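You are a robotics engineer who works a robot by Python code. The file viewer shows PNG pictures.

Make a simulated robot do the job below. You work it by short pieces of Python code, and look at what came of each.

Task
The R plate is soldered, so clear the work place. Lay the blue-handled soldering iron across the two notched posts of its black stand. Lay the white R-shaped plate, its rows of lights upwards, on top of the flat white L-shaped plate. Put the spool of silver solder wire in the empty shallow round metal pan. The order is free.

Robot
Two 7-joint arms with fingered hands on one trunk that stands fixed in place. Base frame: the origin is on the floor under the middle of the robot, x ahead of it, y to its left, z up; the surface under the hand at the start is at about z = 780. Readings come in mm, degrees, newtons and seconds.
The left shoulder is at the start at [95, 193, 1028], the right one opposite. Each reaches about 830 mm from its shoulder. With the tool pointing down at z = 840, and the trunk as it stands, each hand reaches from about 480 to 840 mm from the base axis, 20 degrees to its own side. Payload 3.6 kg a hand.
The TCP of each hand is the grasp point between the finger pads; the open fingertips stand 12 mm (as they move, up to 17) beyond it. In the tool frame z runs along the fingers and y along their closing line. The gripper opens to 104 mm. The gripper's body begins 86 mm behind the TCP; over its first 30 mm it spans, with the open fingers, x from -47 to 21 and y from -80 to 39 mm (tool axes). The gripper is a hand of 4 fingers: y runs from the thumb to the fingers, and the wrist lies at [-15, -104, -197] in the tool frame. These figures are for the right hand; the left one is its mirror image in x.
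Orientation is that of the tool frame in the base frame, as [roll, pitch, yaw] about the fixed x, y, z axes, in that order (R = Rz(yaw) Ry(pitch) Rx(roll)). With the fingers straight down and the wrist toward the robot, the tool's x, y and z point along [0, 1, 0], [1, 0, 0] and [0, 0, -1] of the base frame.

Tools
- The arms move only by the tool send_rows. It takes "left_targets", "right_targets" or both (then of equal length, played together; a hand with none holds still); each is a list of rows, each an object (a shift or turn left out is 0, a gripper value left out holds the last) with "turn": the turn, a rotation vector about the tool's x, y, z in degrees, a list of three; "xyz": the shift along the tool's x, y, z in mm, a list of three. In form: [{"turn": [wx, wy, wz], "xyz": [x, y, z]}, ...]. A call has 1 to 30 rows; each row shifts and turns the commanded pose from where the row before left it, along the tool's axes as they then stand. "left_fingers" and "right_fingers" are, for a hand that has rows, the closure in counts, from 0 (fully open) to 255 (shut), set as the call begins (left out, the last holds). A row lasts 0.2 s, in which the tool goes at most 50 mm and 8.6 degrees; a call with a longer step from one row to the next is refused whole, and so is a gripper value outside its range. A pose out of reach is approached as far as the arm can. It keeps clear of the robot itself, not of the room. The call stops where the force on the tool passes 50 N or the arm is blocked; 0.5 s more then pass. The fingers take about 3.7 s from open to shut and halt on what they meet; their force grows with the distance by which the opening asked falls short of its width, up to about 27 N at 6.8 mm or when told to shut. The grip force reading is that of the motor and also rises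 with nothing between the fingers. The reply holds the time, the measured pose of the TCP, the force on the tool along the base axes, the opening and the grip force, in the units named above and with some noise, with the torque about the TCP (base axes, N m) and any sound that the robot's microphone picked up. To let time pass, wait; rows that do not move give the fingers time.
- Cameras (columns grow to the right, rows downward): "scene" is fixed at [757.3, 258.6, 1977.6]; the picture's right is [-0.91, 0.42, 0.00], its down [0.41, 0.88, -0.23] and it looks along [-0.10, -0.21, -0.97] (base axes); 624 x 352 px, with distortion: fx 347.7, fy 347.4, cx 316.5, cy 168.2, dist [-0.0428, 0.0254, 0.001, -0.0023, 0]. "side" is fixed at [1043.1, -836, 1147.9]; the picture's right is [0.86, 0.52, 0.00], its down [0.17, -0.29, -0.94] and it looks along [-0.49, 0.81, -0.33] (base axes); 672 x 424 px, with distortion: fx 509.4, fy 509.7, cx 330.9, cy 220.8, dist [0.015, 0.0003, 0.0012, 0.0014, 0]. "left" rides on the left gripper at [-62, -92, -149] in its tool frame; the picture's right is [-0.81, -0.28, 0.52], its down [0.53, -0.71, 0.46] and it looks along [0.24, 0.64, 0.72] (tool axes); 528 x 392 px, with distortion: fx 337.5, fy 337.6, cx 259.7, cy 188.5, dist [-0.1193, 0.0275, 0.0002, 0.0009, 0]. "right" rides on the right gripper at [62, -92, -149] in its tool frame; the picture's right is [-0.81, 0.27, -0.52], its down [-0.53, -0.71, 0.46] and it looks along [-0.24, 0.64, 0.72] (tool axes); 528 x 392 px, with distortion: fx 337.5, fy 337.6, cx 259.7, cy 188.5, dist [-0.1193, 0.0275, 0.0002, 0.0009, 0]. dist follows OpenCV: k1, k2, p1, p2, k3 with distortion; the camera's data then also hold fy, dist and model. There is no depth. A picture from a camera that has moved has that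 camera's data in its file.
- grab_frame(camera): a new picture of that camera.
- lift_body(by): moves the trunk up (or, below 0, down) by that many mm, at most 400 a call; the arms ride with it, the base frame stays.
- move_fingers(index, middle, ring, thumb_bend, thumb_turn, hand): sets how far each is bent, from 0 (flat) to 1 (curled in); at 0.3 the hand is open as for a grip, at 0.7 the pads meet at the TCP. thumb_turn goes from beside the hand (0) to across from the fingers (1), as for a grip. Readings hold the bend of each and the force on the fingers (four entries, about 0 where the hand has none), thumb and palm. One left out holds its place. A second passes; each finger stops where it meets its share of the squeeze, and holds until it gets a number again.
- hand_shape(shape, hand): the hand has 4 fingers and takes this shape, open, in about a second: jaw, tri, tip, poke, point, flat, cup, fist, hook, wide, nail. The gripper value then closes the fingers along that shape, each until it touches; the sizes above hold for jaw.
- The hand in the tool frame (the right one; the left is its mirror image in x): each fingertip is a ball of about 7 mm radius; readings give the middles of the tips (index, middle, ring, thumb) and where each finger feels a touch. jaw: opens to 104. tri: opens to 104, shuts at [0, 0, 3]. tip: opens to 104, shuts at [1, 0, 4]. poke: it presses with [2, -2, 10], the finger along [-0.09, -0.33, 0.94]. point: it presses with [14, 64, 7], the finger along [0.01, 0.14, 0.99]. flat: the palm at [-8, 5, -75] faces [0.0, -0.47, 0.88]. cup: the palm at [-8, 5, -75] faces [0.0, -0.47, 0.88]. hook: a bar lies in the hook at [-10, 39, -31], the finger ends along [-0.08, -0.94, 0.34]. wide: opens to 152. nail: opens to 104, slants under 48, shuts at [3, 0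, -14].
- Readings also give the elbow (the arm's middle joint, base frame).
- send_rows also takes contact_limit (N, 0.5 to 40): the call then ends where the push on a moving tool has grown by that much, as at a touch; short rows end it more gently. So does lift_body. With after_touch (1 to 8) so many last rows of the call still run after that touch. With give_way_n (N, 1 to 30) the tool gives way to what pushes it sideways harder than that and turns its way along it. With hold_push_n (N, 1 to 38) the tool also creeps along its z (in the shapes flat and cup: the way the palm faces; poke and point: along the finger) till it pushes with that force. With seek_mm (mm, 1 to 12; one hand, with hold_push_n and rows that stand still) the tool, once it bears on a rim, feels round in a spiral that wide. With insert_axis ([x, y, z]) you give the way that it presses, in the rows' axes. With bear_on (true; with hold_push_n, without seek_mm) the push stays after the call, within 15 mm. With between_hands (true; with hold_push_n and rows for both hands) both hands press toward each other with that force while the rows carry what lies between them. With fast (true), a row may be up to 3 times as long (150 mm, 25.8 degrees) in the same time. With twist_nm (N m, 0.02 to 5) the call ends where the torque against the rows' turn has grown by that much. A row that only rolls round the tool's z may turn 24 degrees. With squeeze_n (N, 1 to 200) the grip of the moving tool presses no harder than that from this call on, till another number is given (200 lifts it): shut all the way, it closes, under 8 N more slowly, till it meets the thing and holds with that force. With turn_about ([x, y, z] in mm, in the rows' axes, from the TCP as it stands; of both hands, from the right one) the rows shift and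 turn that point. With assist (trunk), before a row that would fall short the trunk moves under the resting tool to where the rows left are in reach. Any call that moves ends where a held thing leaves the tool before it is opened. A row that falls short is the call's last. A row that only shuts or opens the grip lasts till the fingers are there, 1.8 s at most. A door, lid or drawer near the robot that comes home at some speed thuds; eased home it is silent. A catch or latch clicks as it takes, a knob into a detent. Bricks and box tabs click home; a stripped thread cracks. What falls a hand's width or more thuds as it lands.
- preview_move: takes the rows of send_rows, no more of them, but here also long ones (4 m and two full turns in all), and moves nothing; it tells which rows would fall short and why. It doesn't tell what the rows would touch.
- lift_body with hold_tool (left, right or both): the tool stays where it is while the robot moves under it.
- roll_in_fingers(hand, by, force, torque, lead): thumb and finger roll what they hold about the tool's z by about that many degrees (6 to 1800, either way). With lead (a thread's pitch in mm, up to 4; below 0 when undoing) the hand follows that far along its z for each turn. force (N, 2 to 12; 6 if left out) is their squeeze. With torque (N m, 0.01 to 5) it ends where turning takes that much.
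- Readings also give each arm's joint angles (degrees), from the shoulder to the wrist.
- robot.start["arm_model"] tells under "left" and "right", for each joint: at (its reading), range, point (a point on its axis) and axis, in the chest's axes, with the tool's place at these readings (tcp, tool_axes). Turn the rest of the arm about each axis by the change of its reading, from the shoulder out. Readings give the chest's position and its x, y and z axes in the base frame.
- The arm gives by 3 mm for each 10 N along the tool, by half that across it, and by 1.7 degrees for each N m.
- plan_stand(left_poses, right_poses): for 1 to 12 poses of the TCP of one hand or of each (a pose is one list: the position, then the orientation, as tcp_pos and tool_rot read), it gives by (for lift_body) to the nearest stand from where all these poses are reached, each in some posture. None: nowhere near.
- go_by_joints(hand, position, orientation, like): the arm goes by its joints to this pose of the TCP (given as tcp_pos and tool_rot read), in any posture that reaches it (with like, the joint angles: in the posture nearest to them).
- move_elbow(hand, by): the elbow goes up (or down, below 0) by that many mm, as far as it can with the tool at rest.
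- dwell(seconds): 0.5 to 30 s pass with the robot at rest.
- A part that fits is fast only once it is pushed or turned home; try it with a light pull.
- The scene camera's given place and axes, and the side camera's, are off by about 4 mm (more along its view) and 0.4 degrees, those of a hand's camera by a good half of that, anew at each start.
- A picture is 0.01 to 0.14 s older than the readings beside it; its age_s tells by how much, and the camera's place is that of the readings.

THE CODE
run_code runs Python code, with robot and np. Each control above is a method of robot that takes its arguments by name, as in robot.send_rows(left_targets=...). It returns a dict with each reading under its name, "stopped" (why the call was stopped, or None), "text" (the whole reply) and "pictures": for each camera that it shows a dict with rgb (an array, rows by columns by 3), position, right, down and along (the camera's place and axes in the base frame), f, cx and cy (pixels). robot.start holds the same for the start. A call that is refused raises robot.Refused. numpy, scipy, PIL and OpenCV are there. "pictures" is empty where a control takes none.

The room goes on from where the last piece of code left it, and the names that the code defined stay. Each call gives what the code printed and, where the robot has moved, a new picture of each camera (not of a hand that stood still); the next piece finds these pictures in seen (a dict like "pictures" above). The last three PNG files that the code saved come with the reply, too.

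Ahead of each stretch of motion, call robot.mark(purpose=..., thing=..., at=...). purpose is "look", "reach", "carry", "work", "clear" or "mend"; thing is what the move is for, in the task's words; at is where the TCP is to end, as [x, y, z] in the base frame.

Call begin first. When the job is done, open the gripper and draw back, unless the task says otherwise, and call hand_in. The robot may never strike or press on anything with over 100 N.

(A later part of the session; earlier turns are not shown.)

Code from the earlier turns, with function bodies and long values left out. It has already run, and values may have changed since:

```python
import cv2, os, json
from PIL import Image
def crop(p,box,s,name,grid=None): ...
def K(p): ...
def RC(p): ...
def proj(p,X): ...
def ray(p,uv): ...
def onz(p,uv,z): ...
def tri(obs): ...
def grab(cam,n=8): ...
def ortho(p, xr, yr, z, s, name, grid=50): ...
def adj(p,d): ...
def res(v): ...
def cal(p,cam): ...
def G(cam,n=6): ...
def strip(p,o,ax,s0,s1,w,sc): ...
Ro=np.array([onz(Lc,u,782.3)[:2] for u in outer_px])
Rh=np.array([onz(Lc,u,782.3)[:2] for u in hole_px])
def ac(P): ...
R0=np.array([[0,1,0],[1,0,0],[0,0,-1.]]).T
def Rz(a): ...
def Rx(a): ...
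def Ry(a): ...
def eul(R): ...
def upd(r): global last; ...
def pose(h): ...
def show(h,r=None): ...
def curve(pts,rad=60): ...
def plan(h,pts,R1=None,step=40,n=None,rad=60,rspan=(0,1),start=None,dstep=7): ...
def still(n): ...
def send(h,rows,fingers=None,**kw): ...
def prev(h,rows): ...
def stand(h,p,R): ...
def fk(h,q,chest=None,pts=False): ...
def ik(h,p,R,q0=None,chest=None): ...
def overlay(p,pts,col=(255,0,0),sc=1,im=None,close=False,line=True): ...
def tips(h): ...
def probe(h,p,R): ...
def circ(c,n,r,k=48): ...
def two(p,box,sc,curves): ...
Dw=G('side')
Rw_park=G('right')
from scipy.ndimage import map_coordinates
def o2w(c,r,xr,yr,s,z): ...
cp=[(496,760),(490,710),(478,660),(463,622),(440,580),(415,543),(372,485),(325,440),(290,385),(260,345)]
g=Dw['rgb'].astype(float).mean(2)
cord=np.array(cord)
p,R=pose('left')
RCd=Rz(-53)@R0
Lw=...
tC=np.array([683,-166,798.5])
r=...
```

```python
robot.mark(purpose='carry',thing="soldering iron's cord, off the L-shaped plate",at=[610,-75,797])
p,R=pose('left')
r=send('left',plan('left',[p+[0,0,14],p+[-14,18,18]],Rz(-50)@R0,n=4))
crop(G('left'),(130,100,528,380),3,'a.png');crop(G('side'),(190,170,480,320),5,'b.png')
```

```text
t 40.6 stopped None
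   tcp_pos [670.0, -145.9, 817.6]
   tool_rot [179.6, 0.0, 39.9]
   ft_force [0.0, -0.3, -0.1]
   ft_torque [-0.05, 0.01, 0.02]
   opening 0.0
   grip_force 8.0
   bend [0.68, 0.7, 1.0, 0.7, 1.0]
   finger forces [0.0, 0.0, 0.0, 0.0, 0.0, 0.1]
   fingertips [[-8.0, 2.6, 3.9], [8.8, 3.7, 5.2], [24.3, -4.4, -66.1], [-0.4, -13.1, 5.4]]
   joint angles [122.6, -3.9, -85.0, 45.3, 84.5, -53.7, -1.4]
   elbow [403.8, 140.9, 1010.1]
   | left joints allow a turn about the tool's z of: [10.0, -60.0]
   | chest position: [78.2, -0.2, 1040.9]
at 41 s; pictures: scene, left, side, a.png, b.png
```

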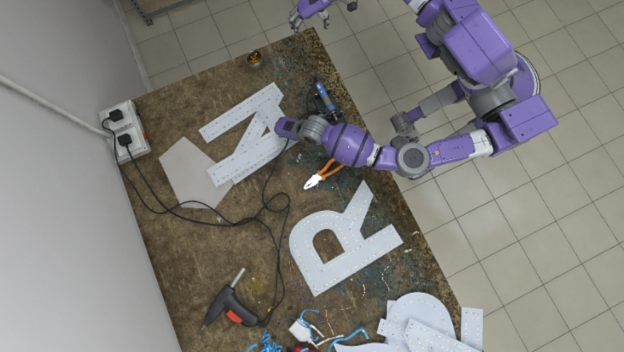

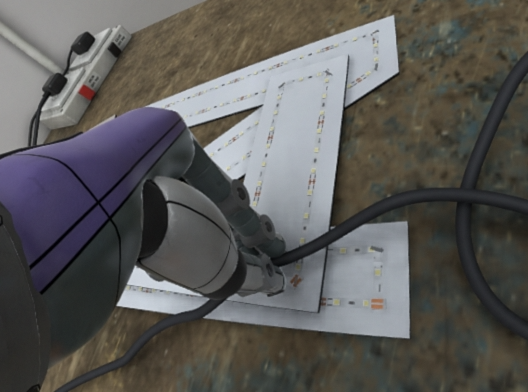

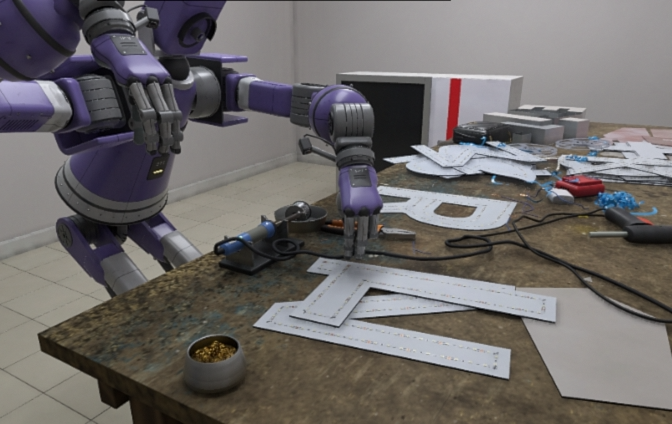

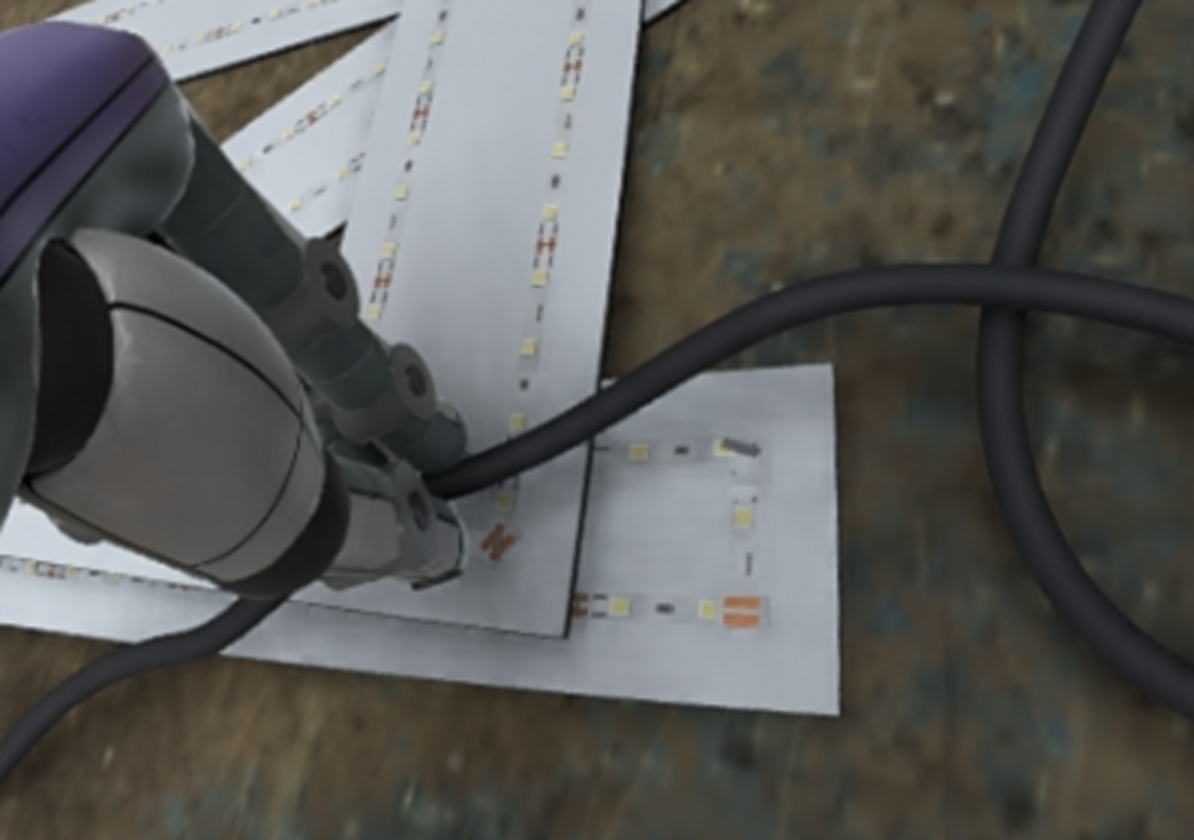

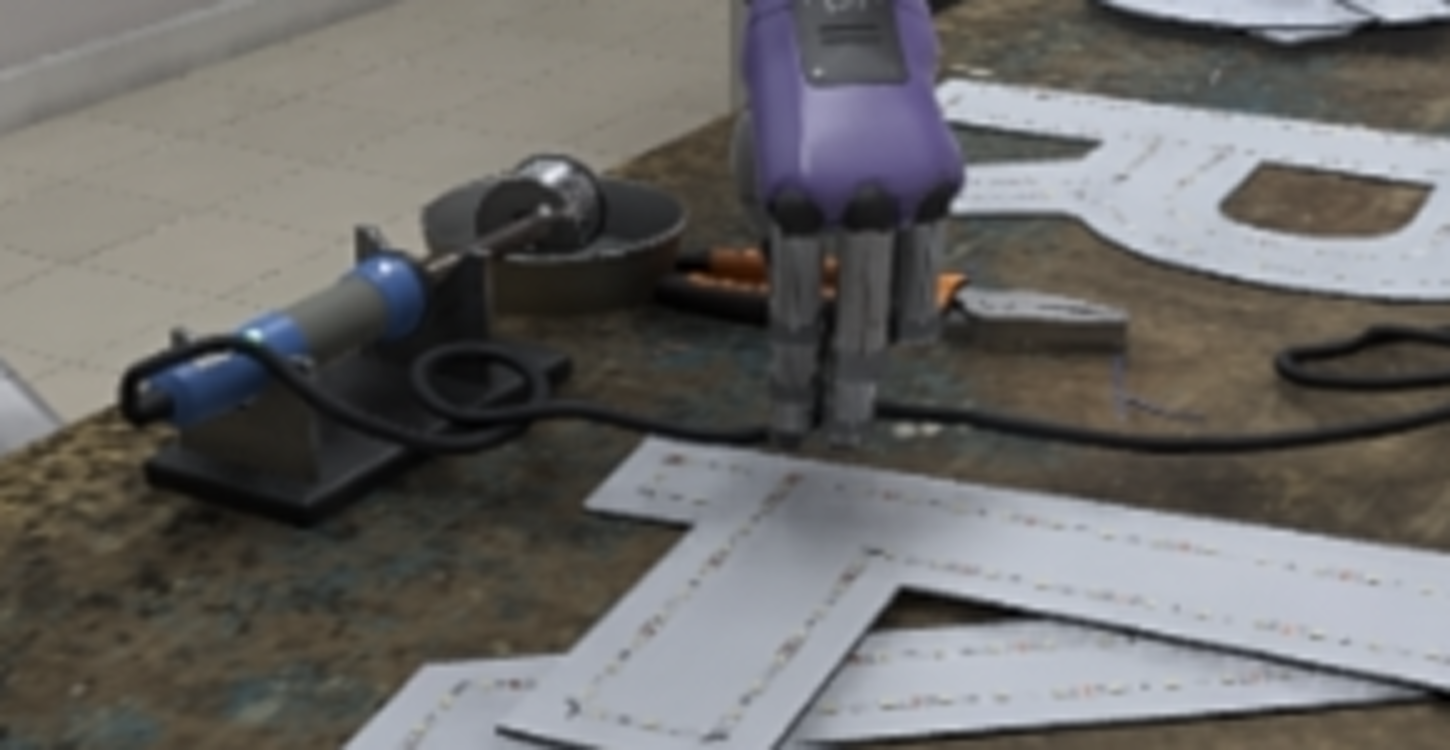

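```python
r=send('left',plan('left',[[645,-110,812]],Rz(-38)@R0,n=5))
ortho(G('right'),(460,900),(-400,0),800,2,'a.png');crop(G('side'),(190,170,530,320),4,'b.png');ortho(G('scene'),(400,1250),(-400,450),785,1.2,'c.png');
```

```text
t 42.1 stopped None
   tcp_pos [646.2, -110.7, 811.4]
   tool_rot [-180.0, 0.1, 52.4]
   ft_force [1.5, -0.2, -0.7]
   ft_torque [-0.04, 0.04, -0.01]
   opening 0.0
   grip_force 8.0
   bend [0.68, 0.7, 1.0, 0.7, 1.0]
   finger forces [0.1, 0.1, 0.1, 0.0, 0.0, 0.1]
   fingertips [[-8.0, 2.6, 3.9], [8.8, 3.7, 5.2], [24.3, -4.4, -66.1], [0.5, -13.8, 4.8]]
   joint angles [124.2, 7.1, -90.5, 68.1, 71.4, -55.1, 28.9]
   elbow [405.9, 202.0, 1017.9]
   | left joints allow a turn about the tool's z of: [50.0, -70.0]
   | chest position: [78.3, -0.2, 1040.9]
at 42 s; pictures: scene, left, side, a.png, b.png, c.png
```

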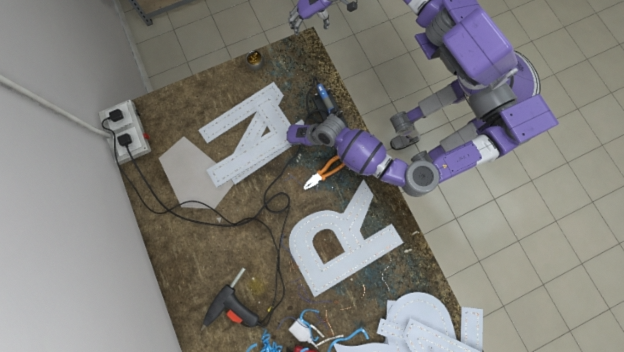

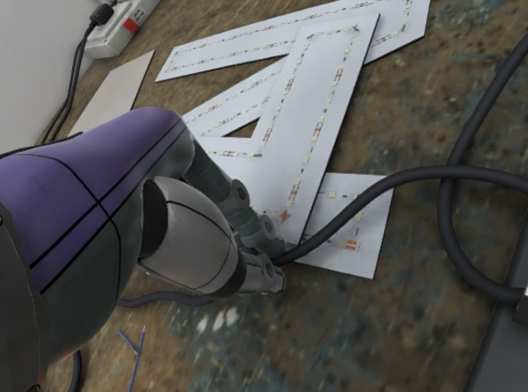

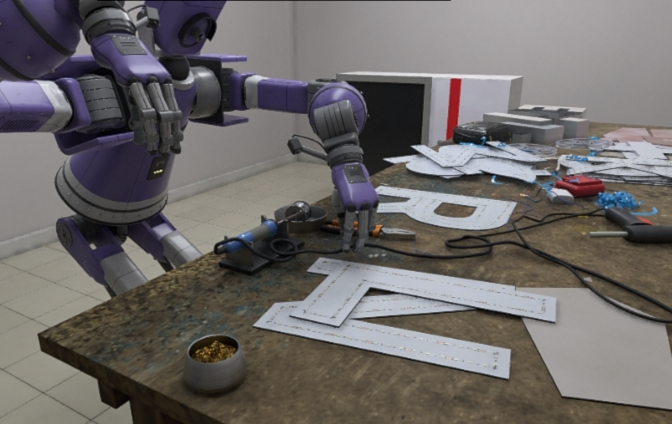

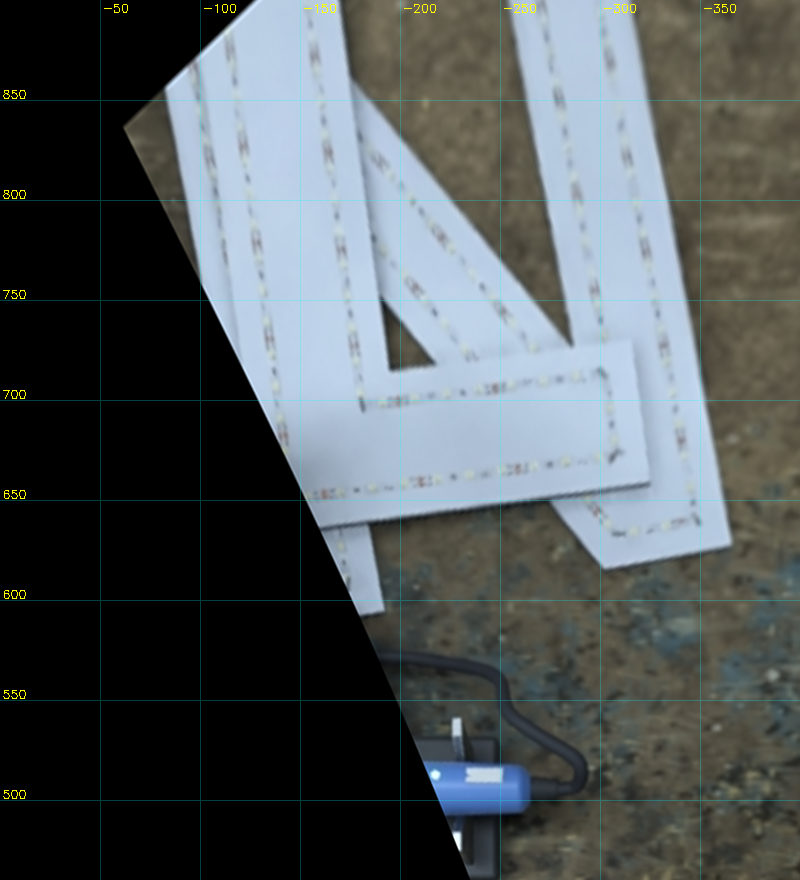

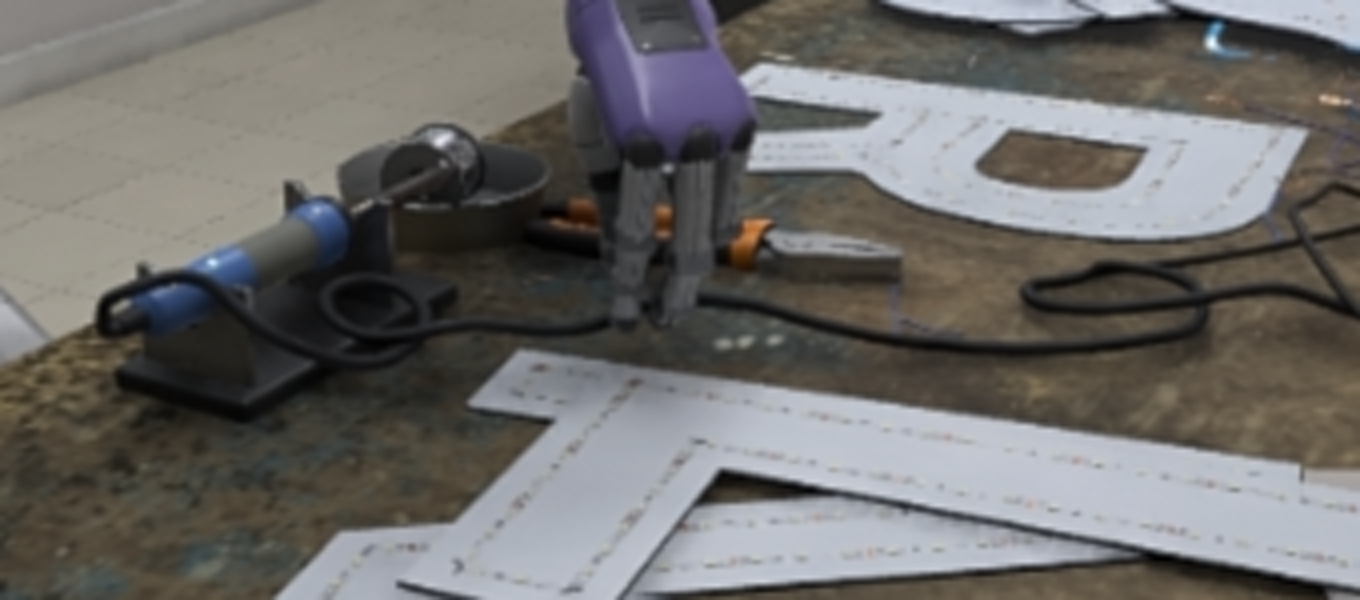

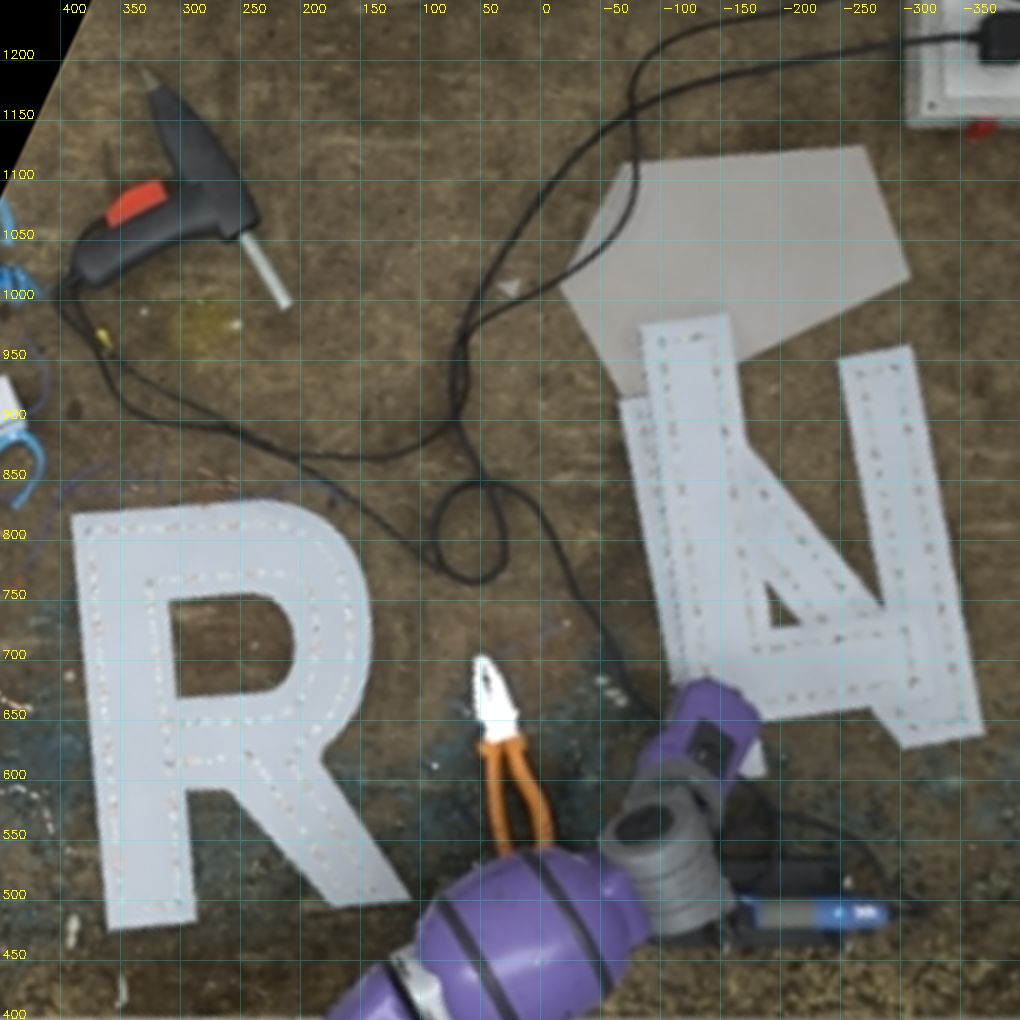

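```python
robot.mark(purpose='carry',thing="soldering iron's cord, off the L-shaped plate",at=[628,-92,796])
r=send('left',plan('left',[[630,-93,806],[628,-92,796]],Rz(-32)@R0,n=5))
crop(G('side'),(190,170,530,320),4,'a.png')
robot.mark(purpose='clear',thing="soldering iron's cord",at=[628,-92,840])
r=send('left',still(1),fingers=160)
crop(G('side'),(190,170,530,320),4,'b.png');ortho(G('scene'),(400,1000),(-400,450),785,1.5,'c.png');
```

```text
t 43.4 stopped None
   tcp_pos [628.1, -92.2, 795.3]
   tool_rot [-179.8, -0.2, 57.7]
   ft_force [0.4, 0.1, 0.7]
   ft_torque [-0.03, 0.04, -0.04]
   opening 0.0
   grip_force 8.2
   bend [0.68, 0.7, 1.0, 0.7, 1.0]
   finger forces [0.1, 0.1, 0.0, 0.0, 0.0, 0.0]
   fingertips [[-8.0, 2.6, 3.9], [8.8, 3.7, 5.2], [24.3, -4.4, -66.1], [0.5, -13.8, 4.8]]
   joint angles [124.4, 11.4, -94.0, 77.7, 64.8, -56.2, 42.7]
   elbow [404.8, 226.7, 1019.2]
   | left joints allow a turn about the tool's z of: [70.0, -80.0]
   | chest position: [78.2, -0.1, 1040.5]
t 44.7 stopped None
   tcp_pos [628.0, -92.4, 795.6]
   tool_rot [-179.8, -0.2, 57.7]
   ft_force [0.9, -1.3, 0.3]
   ft_torque [0.01, -0.02, -0.05]
   opening 39.1
   grip_force 0.1
   bend [0.55, 0.54, 0.95, 0.56, 1.0]
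   finger forces [0.1, 0.0, 0.0, 0.0, 0.1, 0.0]
   fingertips [[-8.4, 25.6, 3.8], [7.9, 28.6, 4.0], [25.3, -7.2, -56.1], [-0.4, -28.0, 2.8]]
   joint angles [124.4, 11.3, -94.0, 77.7, 64.9, -56.2, 42.7]
   elbow [403.8, 222.6, 1016.5]
   | left_mean force: [0.21, -0.37, 0.02]
   | right_mean force: [0.19, 0.26, -0.16]
   | left joints allow a turn about the tool's z of: [70.0, -80.0]
   | chest position: [78.2, -0.2, 1040.5]
at 45 s; pictures: scene, left, side, a.png, b.png, c.png
```

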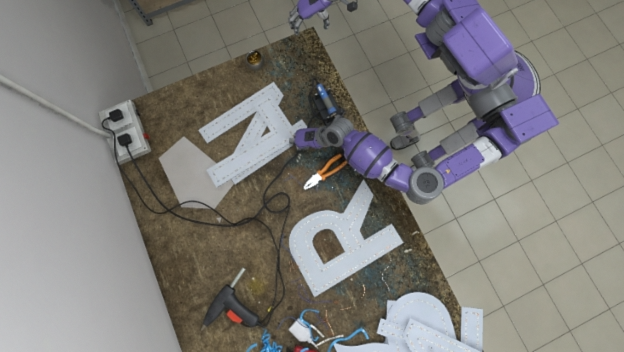

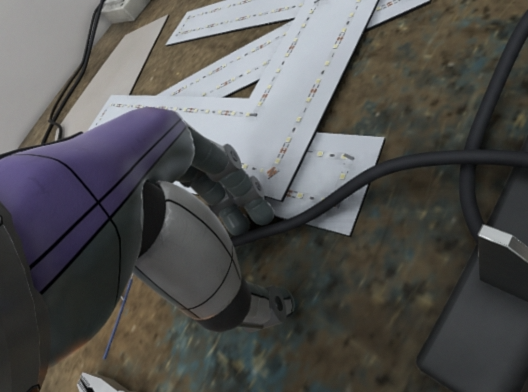

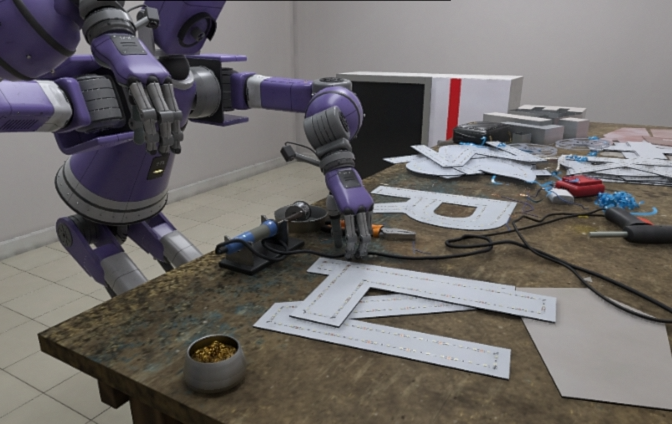

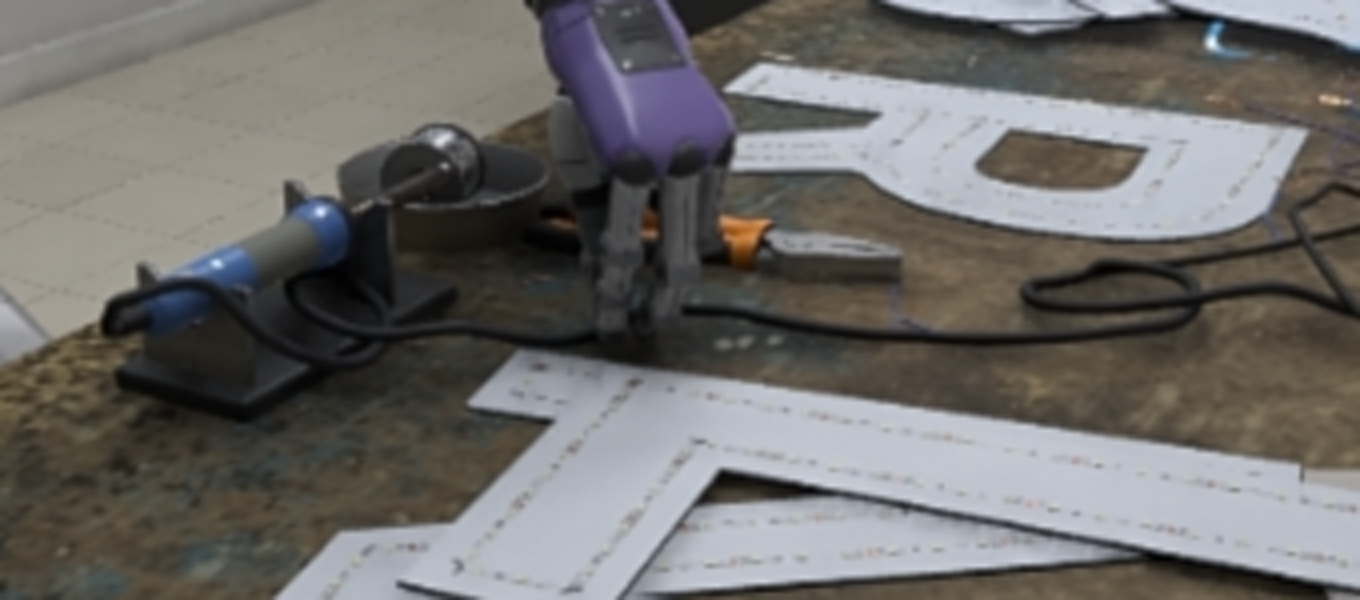

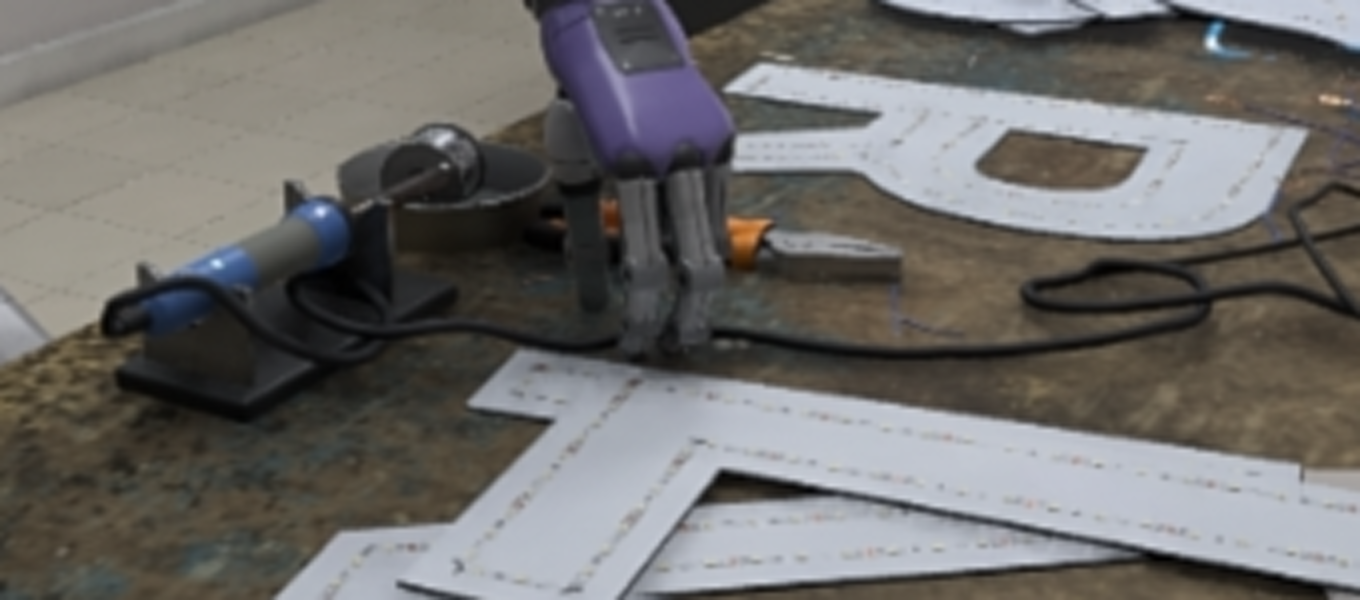

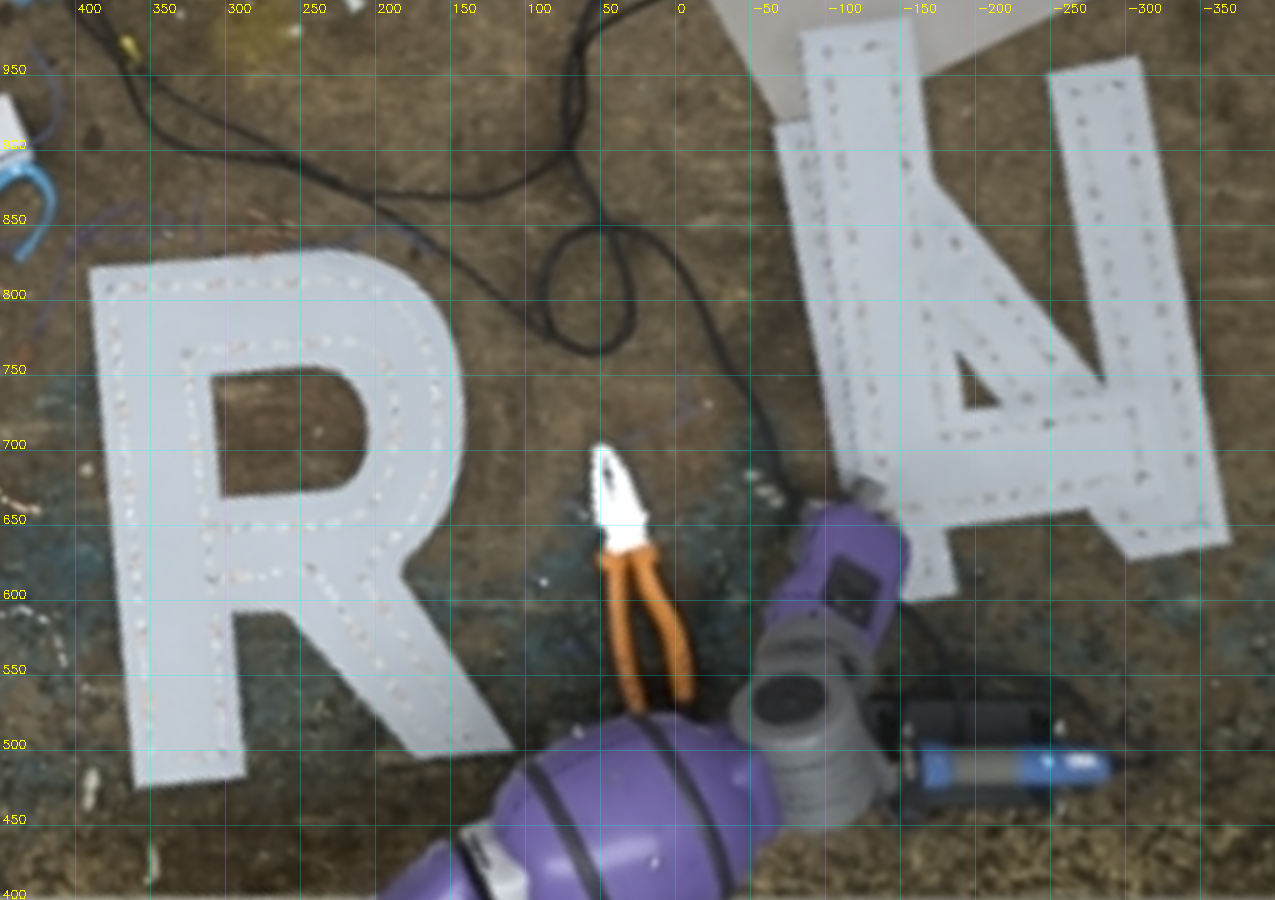

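```python
tR=np.array([630,268,790.]); RR=Rz(2)@R0
robot.mark(purpose='reach',thing='white R-shaped plate',at=tR.tolist())
p,R=pose('left')
rows=plan('left',[p+[2,-1,70],[630,255,872],[630,268,835]],RR,step=38,rspan=(.15,.9),rad=45)
r=send('left',rows,fingers=45)
Lw=G('left');Lw_tri=Lw
crop(G('side'),(190,170,530,320),4,'b.png');Sw=G('scene');ortho(Sw,(400,1050),(-450,450),785,1.5,'c.png');
z3=lambda P,z:np.c_[P,np.full(len(P),z)]
im=overlay(Lw,z3(Ro,782.3),sc=3,close=True);im=overlay(Lw,z3(Rh,782.3),sc=3,im=im,close=True);Image.fromarray(im).save('a.png')
```

```text
t 48.0 stopped None
   tcp_pos [628.2, 267.8, 834.4]
   tool_rot [179.9, -0.2, 92.1]
   ft_force [-0.5, 0.1, -0.1]
   ft_torque [0.0, -0.03, 0.0]
   opening 85.8
   grip_force 0.0
   bend [0.37, 0.37, 0.95, 0.37, 0.98]
   finger forces [0.0, 0.0, 0.0, 0.1, 0.0, 0.0]
   fingertips [[-9.1, 49.2, 4.4], [9.8, 50.9, 3.9], [25.3, -7.2, -56.1], [-0.3, -51.7, 3.0]]
   joint angles [129.7, 58.0, -94.2, 98.4, 64.0, -62.2, 49.6]
   elbow [283.0, 440.9, 1036.9]
   | left joints allow a turn about the tool's z of: [100.0, -130.0]
   | chest position: [77.9, -0.1, 1040.4]
at 48 s; pictures: scene, left, side, b.png, c.png, a.png
```

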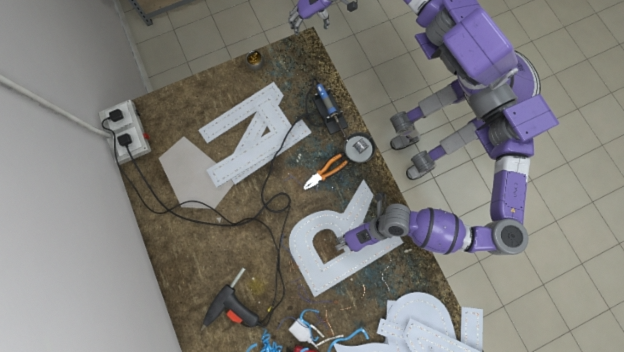

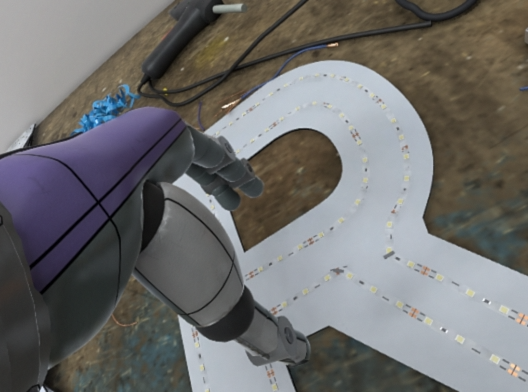

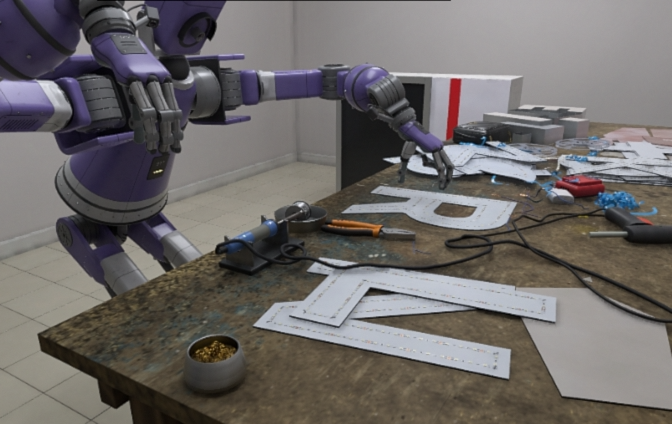

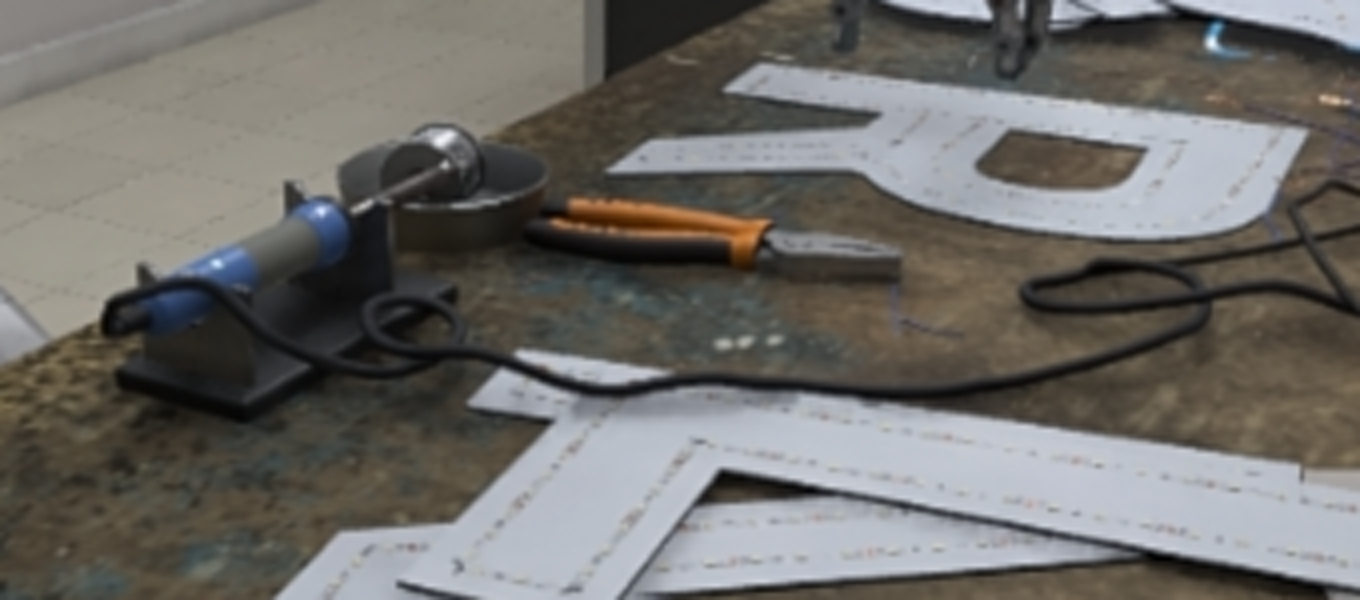

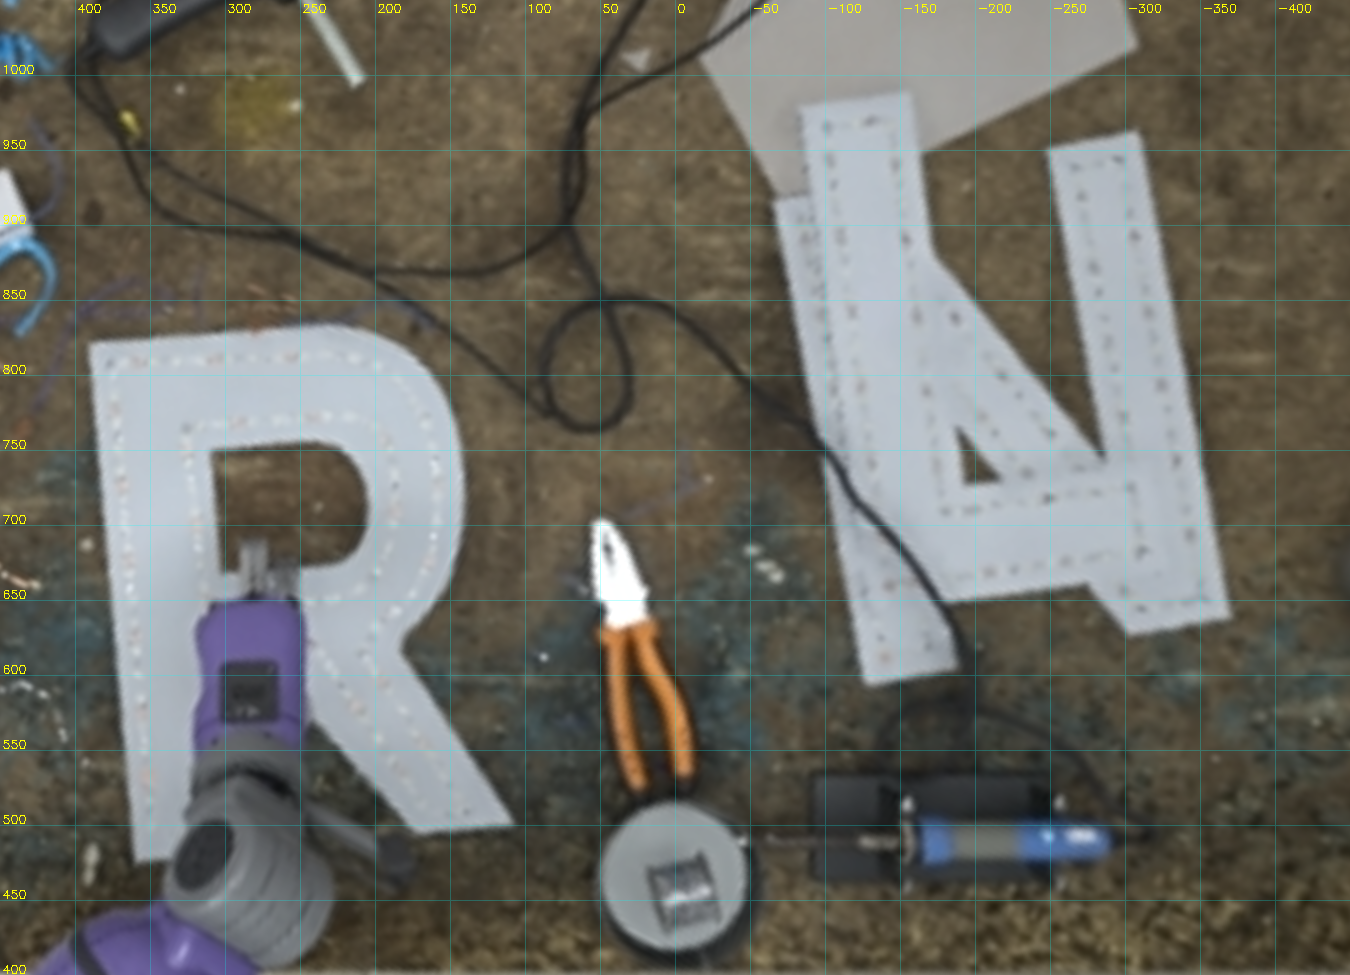

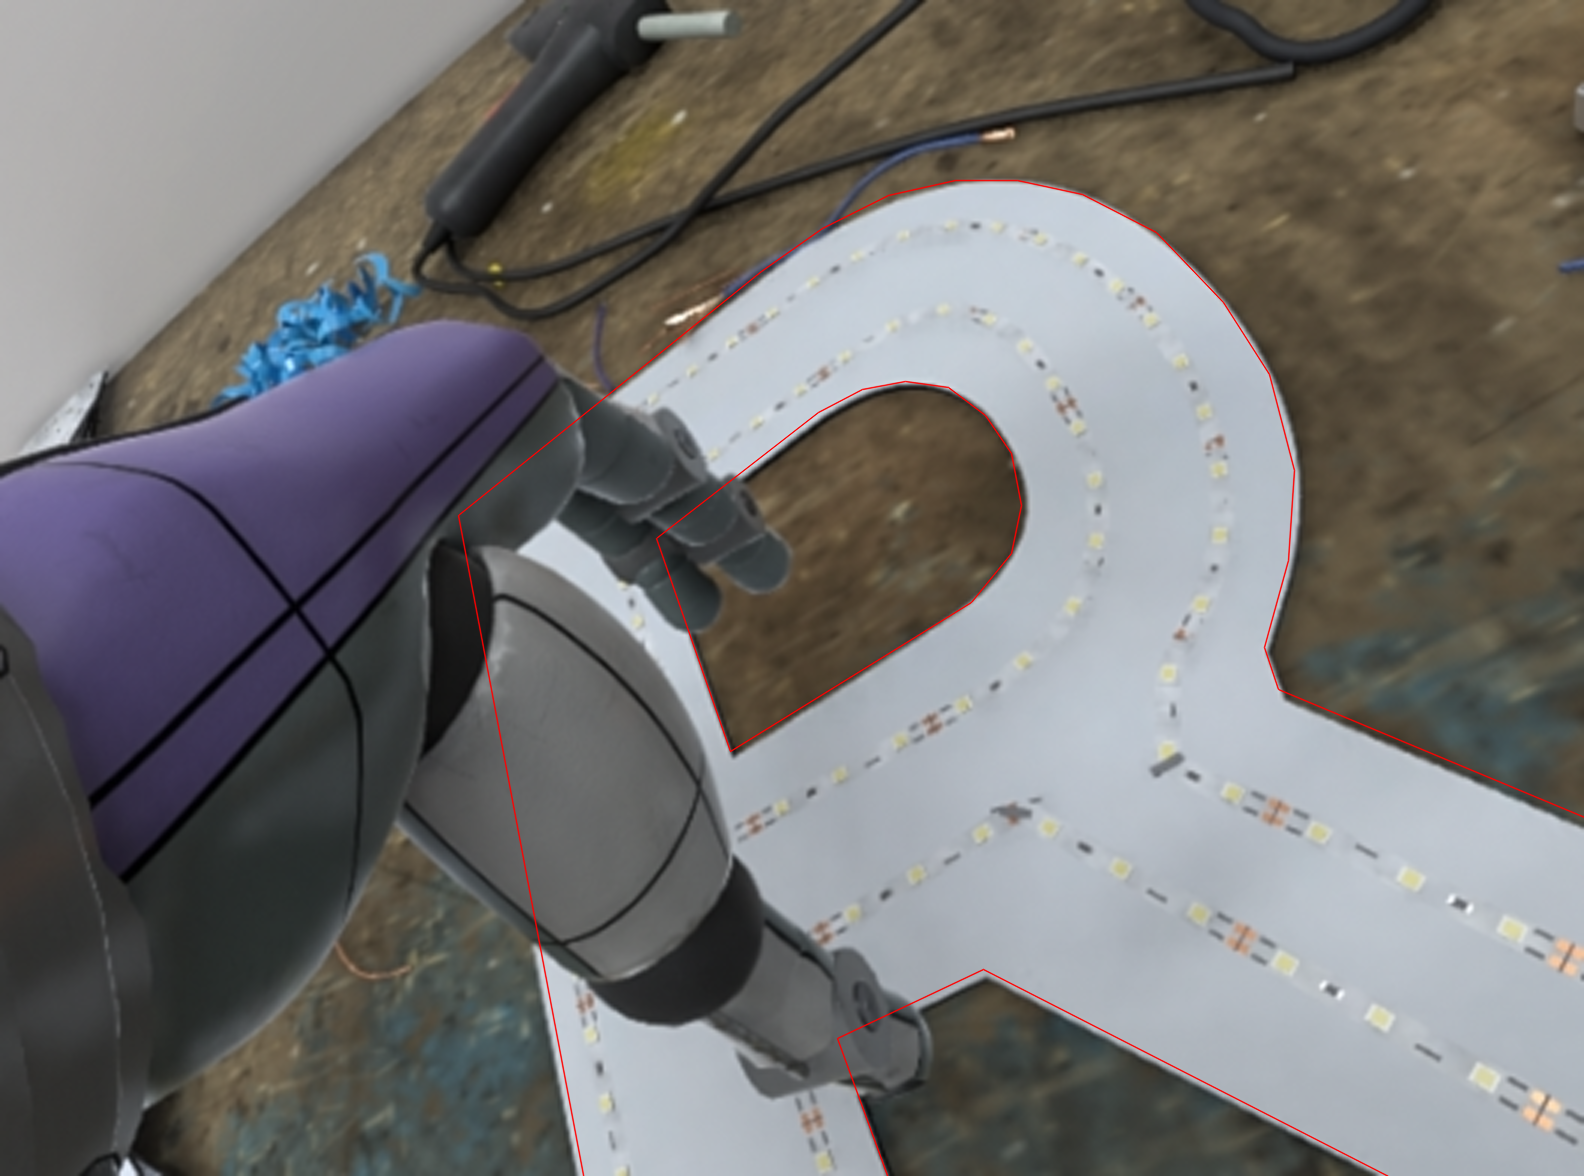

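```python
G0=np.array([630.3,266.5])
def placeR(P,g,th): return (P-G0)@Rz(th)[:2,:2].T+g
pl=np.array([(515,36),(530,40),(560,47),(600,49),(635,52),(665,55),(700,56),(706,50)],float)
pn_=circ([464,0,0],[0,0,1],53)[:,:2]
wr=np.array([(775,85),(790,105),(810,128),(835,158),(857,195),(875,230),(895,270)],float)
def clr(g,th):
    P=placeR(Ro,g,th).astype(np.float32)
    return [round(min(-cv2.pointPolygonTest(P,tuple(map(float,q)),True) for q in O)) for O in (pl,pn_,wr)]
qI=[121.3,-13.3,-85.5,28.9,-114.3,55,-144.7]
for th in (-15,-8,0,8):
    for x in (590,610,630):
        s=''
        for y in (205,215,225):
            q,e=ik('right',np.array([x,y,790.]),Rz(th+2)@R0,qI)
            s+=f'  y{y}: j2 {q[1]:.1f} j4 {q[3]:.0f} e{e:.0f} clr{clr(np.array([x,y]),th)}'
        print(th,x,s)
crop(G('side',10),(380,110,480,200),12,'a.png',10)
crop(Lw,(220,290,330,380),10,'b.png',10)
```

```text
-15 590   y205: j2 -21.5 j4 52 e0 clr[-1, 40, 10]  y215: j2 -23.0 j4 49 e2 clr[9, 50, 16]  y225: j2 -23.0 j4 52 e12 clr[19, 59, 23]
-15 610   y205: j2 -22.9 j4 46 e3 clr[-1, 34, -5]  y215: j2 -22.9 j4 48 e12 clr[9, 44, 1]  y225: j2 -23.0 j4 46 e14 clr[19, 54, 6]
-15 630   y205: j2 -23.0 j4 41 e8 clr[1, 31, -21]  y215: j2 -23.0 j4 42 e14 clr[11, 41, -16]  y225: j2 -23.0 j4 43 e20 clr[20, 51, -8]
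-8 590   y205: j2 -19.5 j4 57 e0 clr[11, 17, 13]  y215: j2 -21.3 j4 53 e0 clr[21, 26, 18]  y225: j2 -23.0 j4 49 e0 clr[31, 36, 25]
-8 610   y205: j2 -20.5 j4 49 e0 clr[10, 12, -3]  y215: j2 -22.9 j4 48 e4 clr[20, 22, 4]  y225: j2 -23.0 j4 45 e6 clr[30, 32, 10]
-8 630   y205: j2 -23.0 j4 40 e1 clr[13, 14, -18]  y215: j2 -23.0 j4 45 e11 clr[23, 23, -10]  y225: j2 -23.0 j4 42 e13 clr[33, 33, -5]
0 590   y205: j2 -14.8 j4 61 e0 clr[24, -4, 18]  y215: j2 -17.0 j4 58 e0 clr[34, 4, 25]  y225: j2 -20.1 j4 54 e0 clr[44, 13, 32]
0 610   y205: j2 -16.8 j4 54 e0 clr[24, 0, 4]  y215: j2 -20.4 j4 50 e0 clr[34, 4, 11]  y225: j2 -22.4 j4 46 e0 clr[44, 14, 16]
0 630   y205: j2 -19.9 j4 45 e0 clr[16, 4, -11]  y215: j2 -22.7 j4 41 e0 clr[25, 13, -6]  y225: j2 -23.0 j4 40 e5 clr[33, 21, 2]
8 590   y205: j2 -12.5 j4 64 e0 clr[16, -8, 28]  y215: j2 -14.1 j4 61 e0 clr[23, -4, 34]  y225: j2 -16.4 j4 58 e0 clr[31, 1, 40]
8 610   y205: j2 -13.0 j4 59 e2 clr[2, -1, 12]  y215: j2 -16.1 j4 54 e0 clr[10, 2, 19]  y225: j2 -18.6 j4 50 e0 clr[17, 9, 26]
8 630   y205: j2 -16.2 j4 49 e0 clr[-4, 13, -3]  y215: j2 -19.9 j4 45 e0 clr[4, 18, 5]  y225: j2 -21.8 j4 41 e0 clr[11, 23, 10]
at 48 s; pictures: a.png, b.png
```

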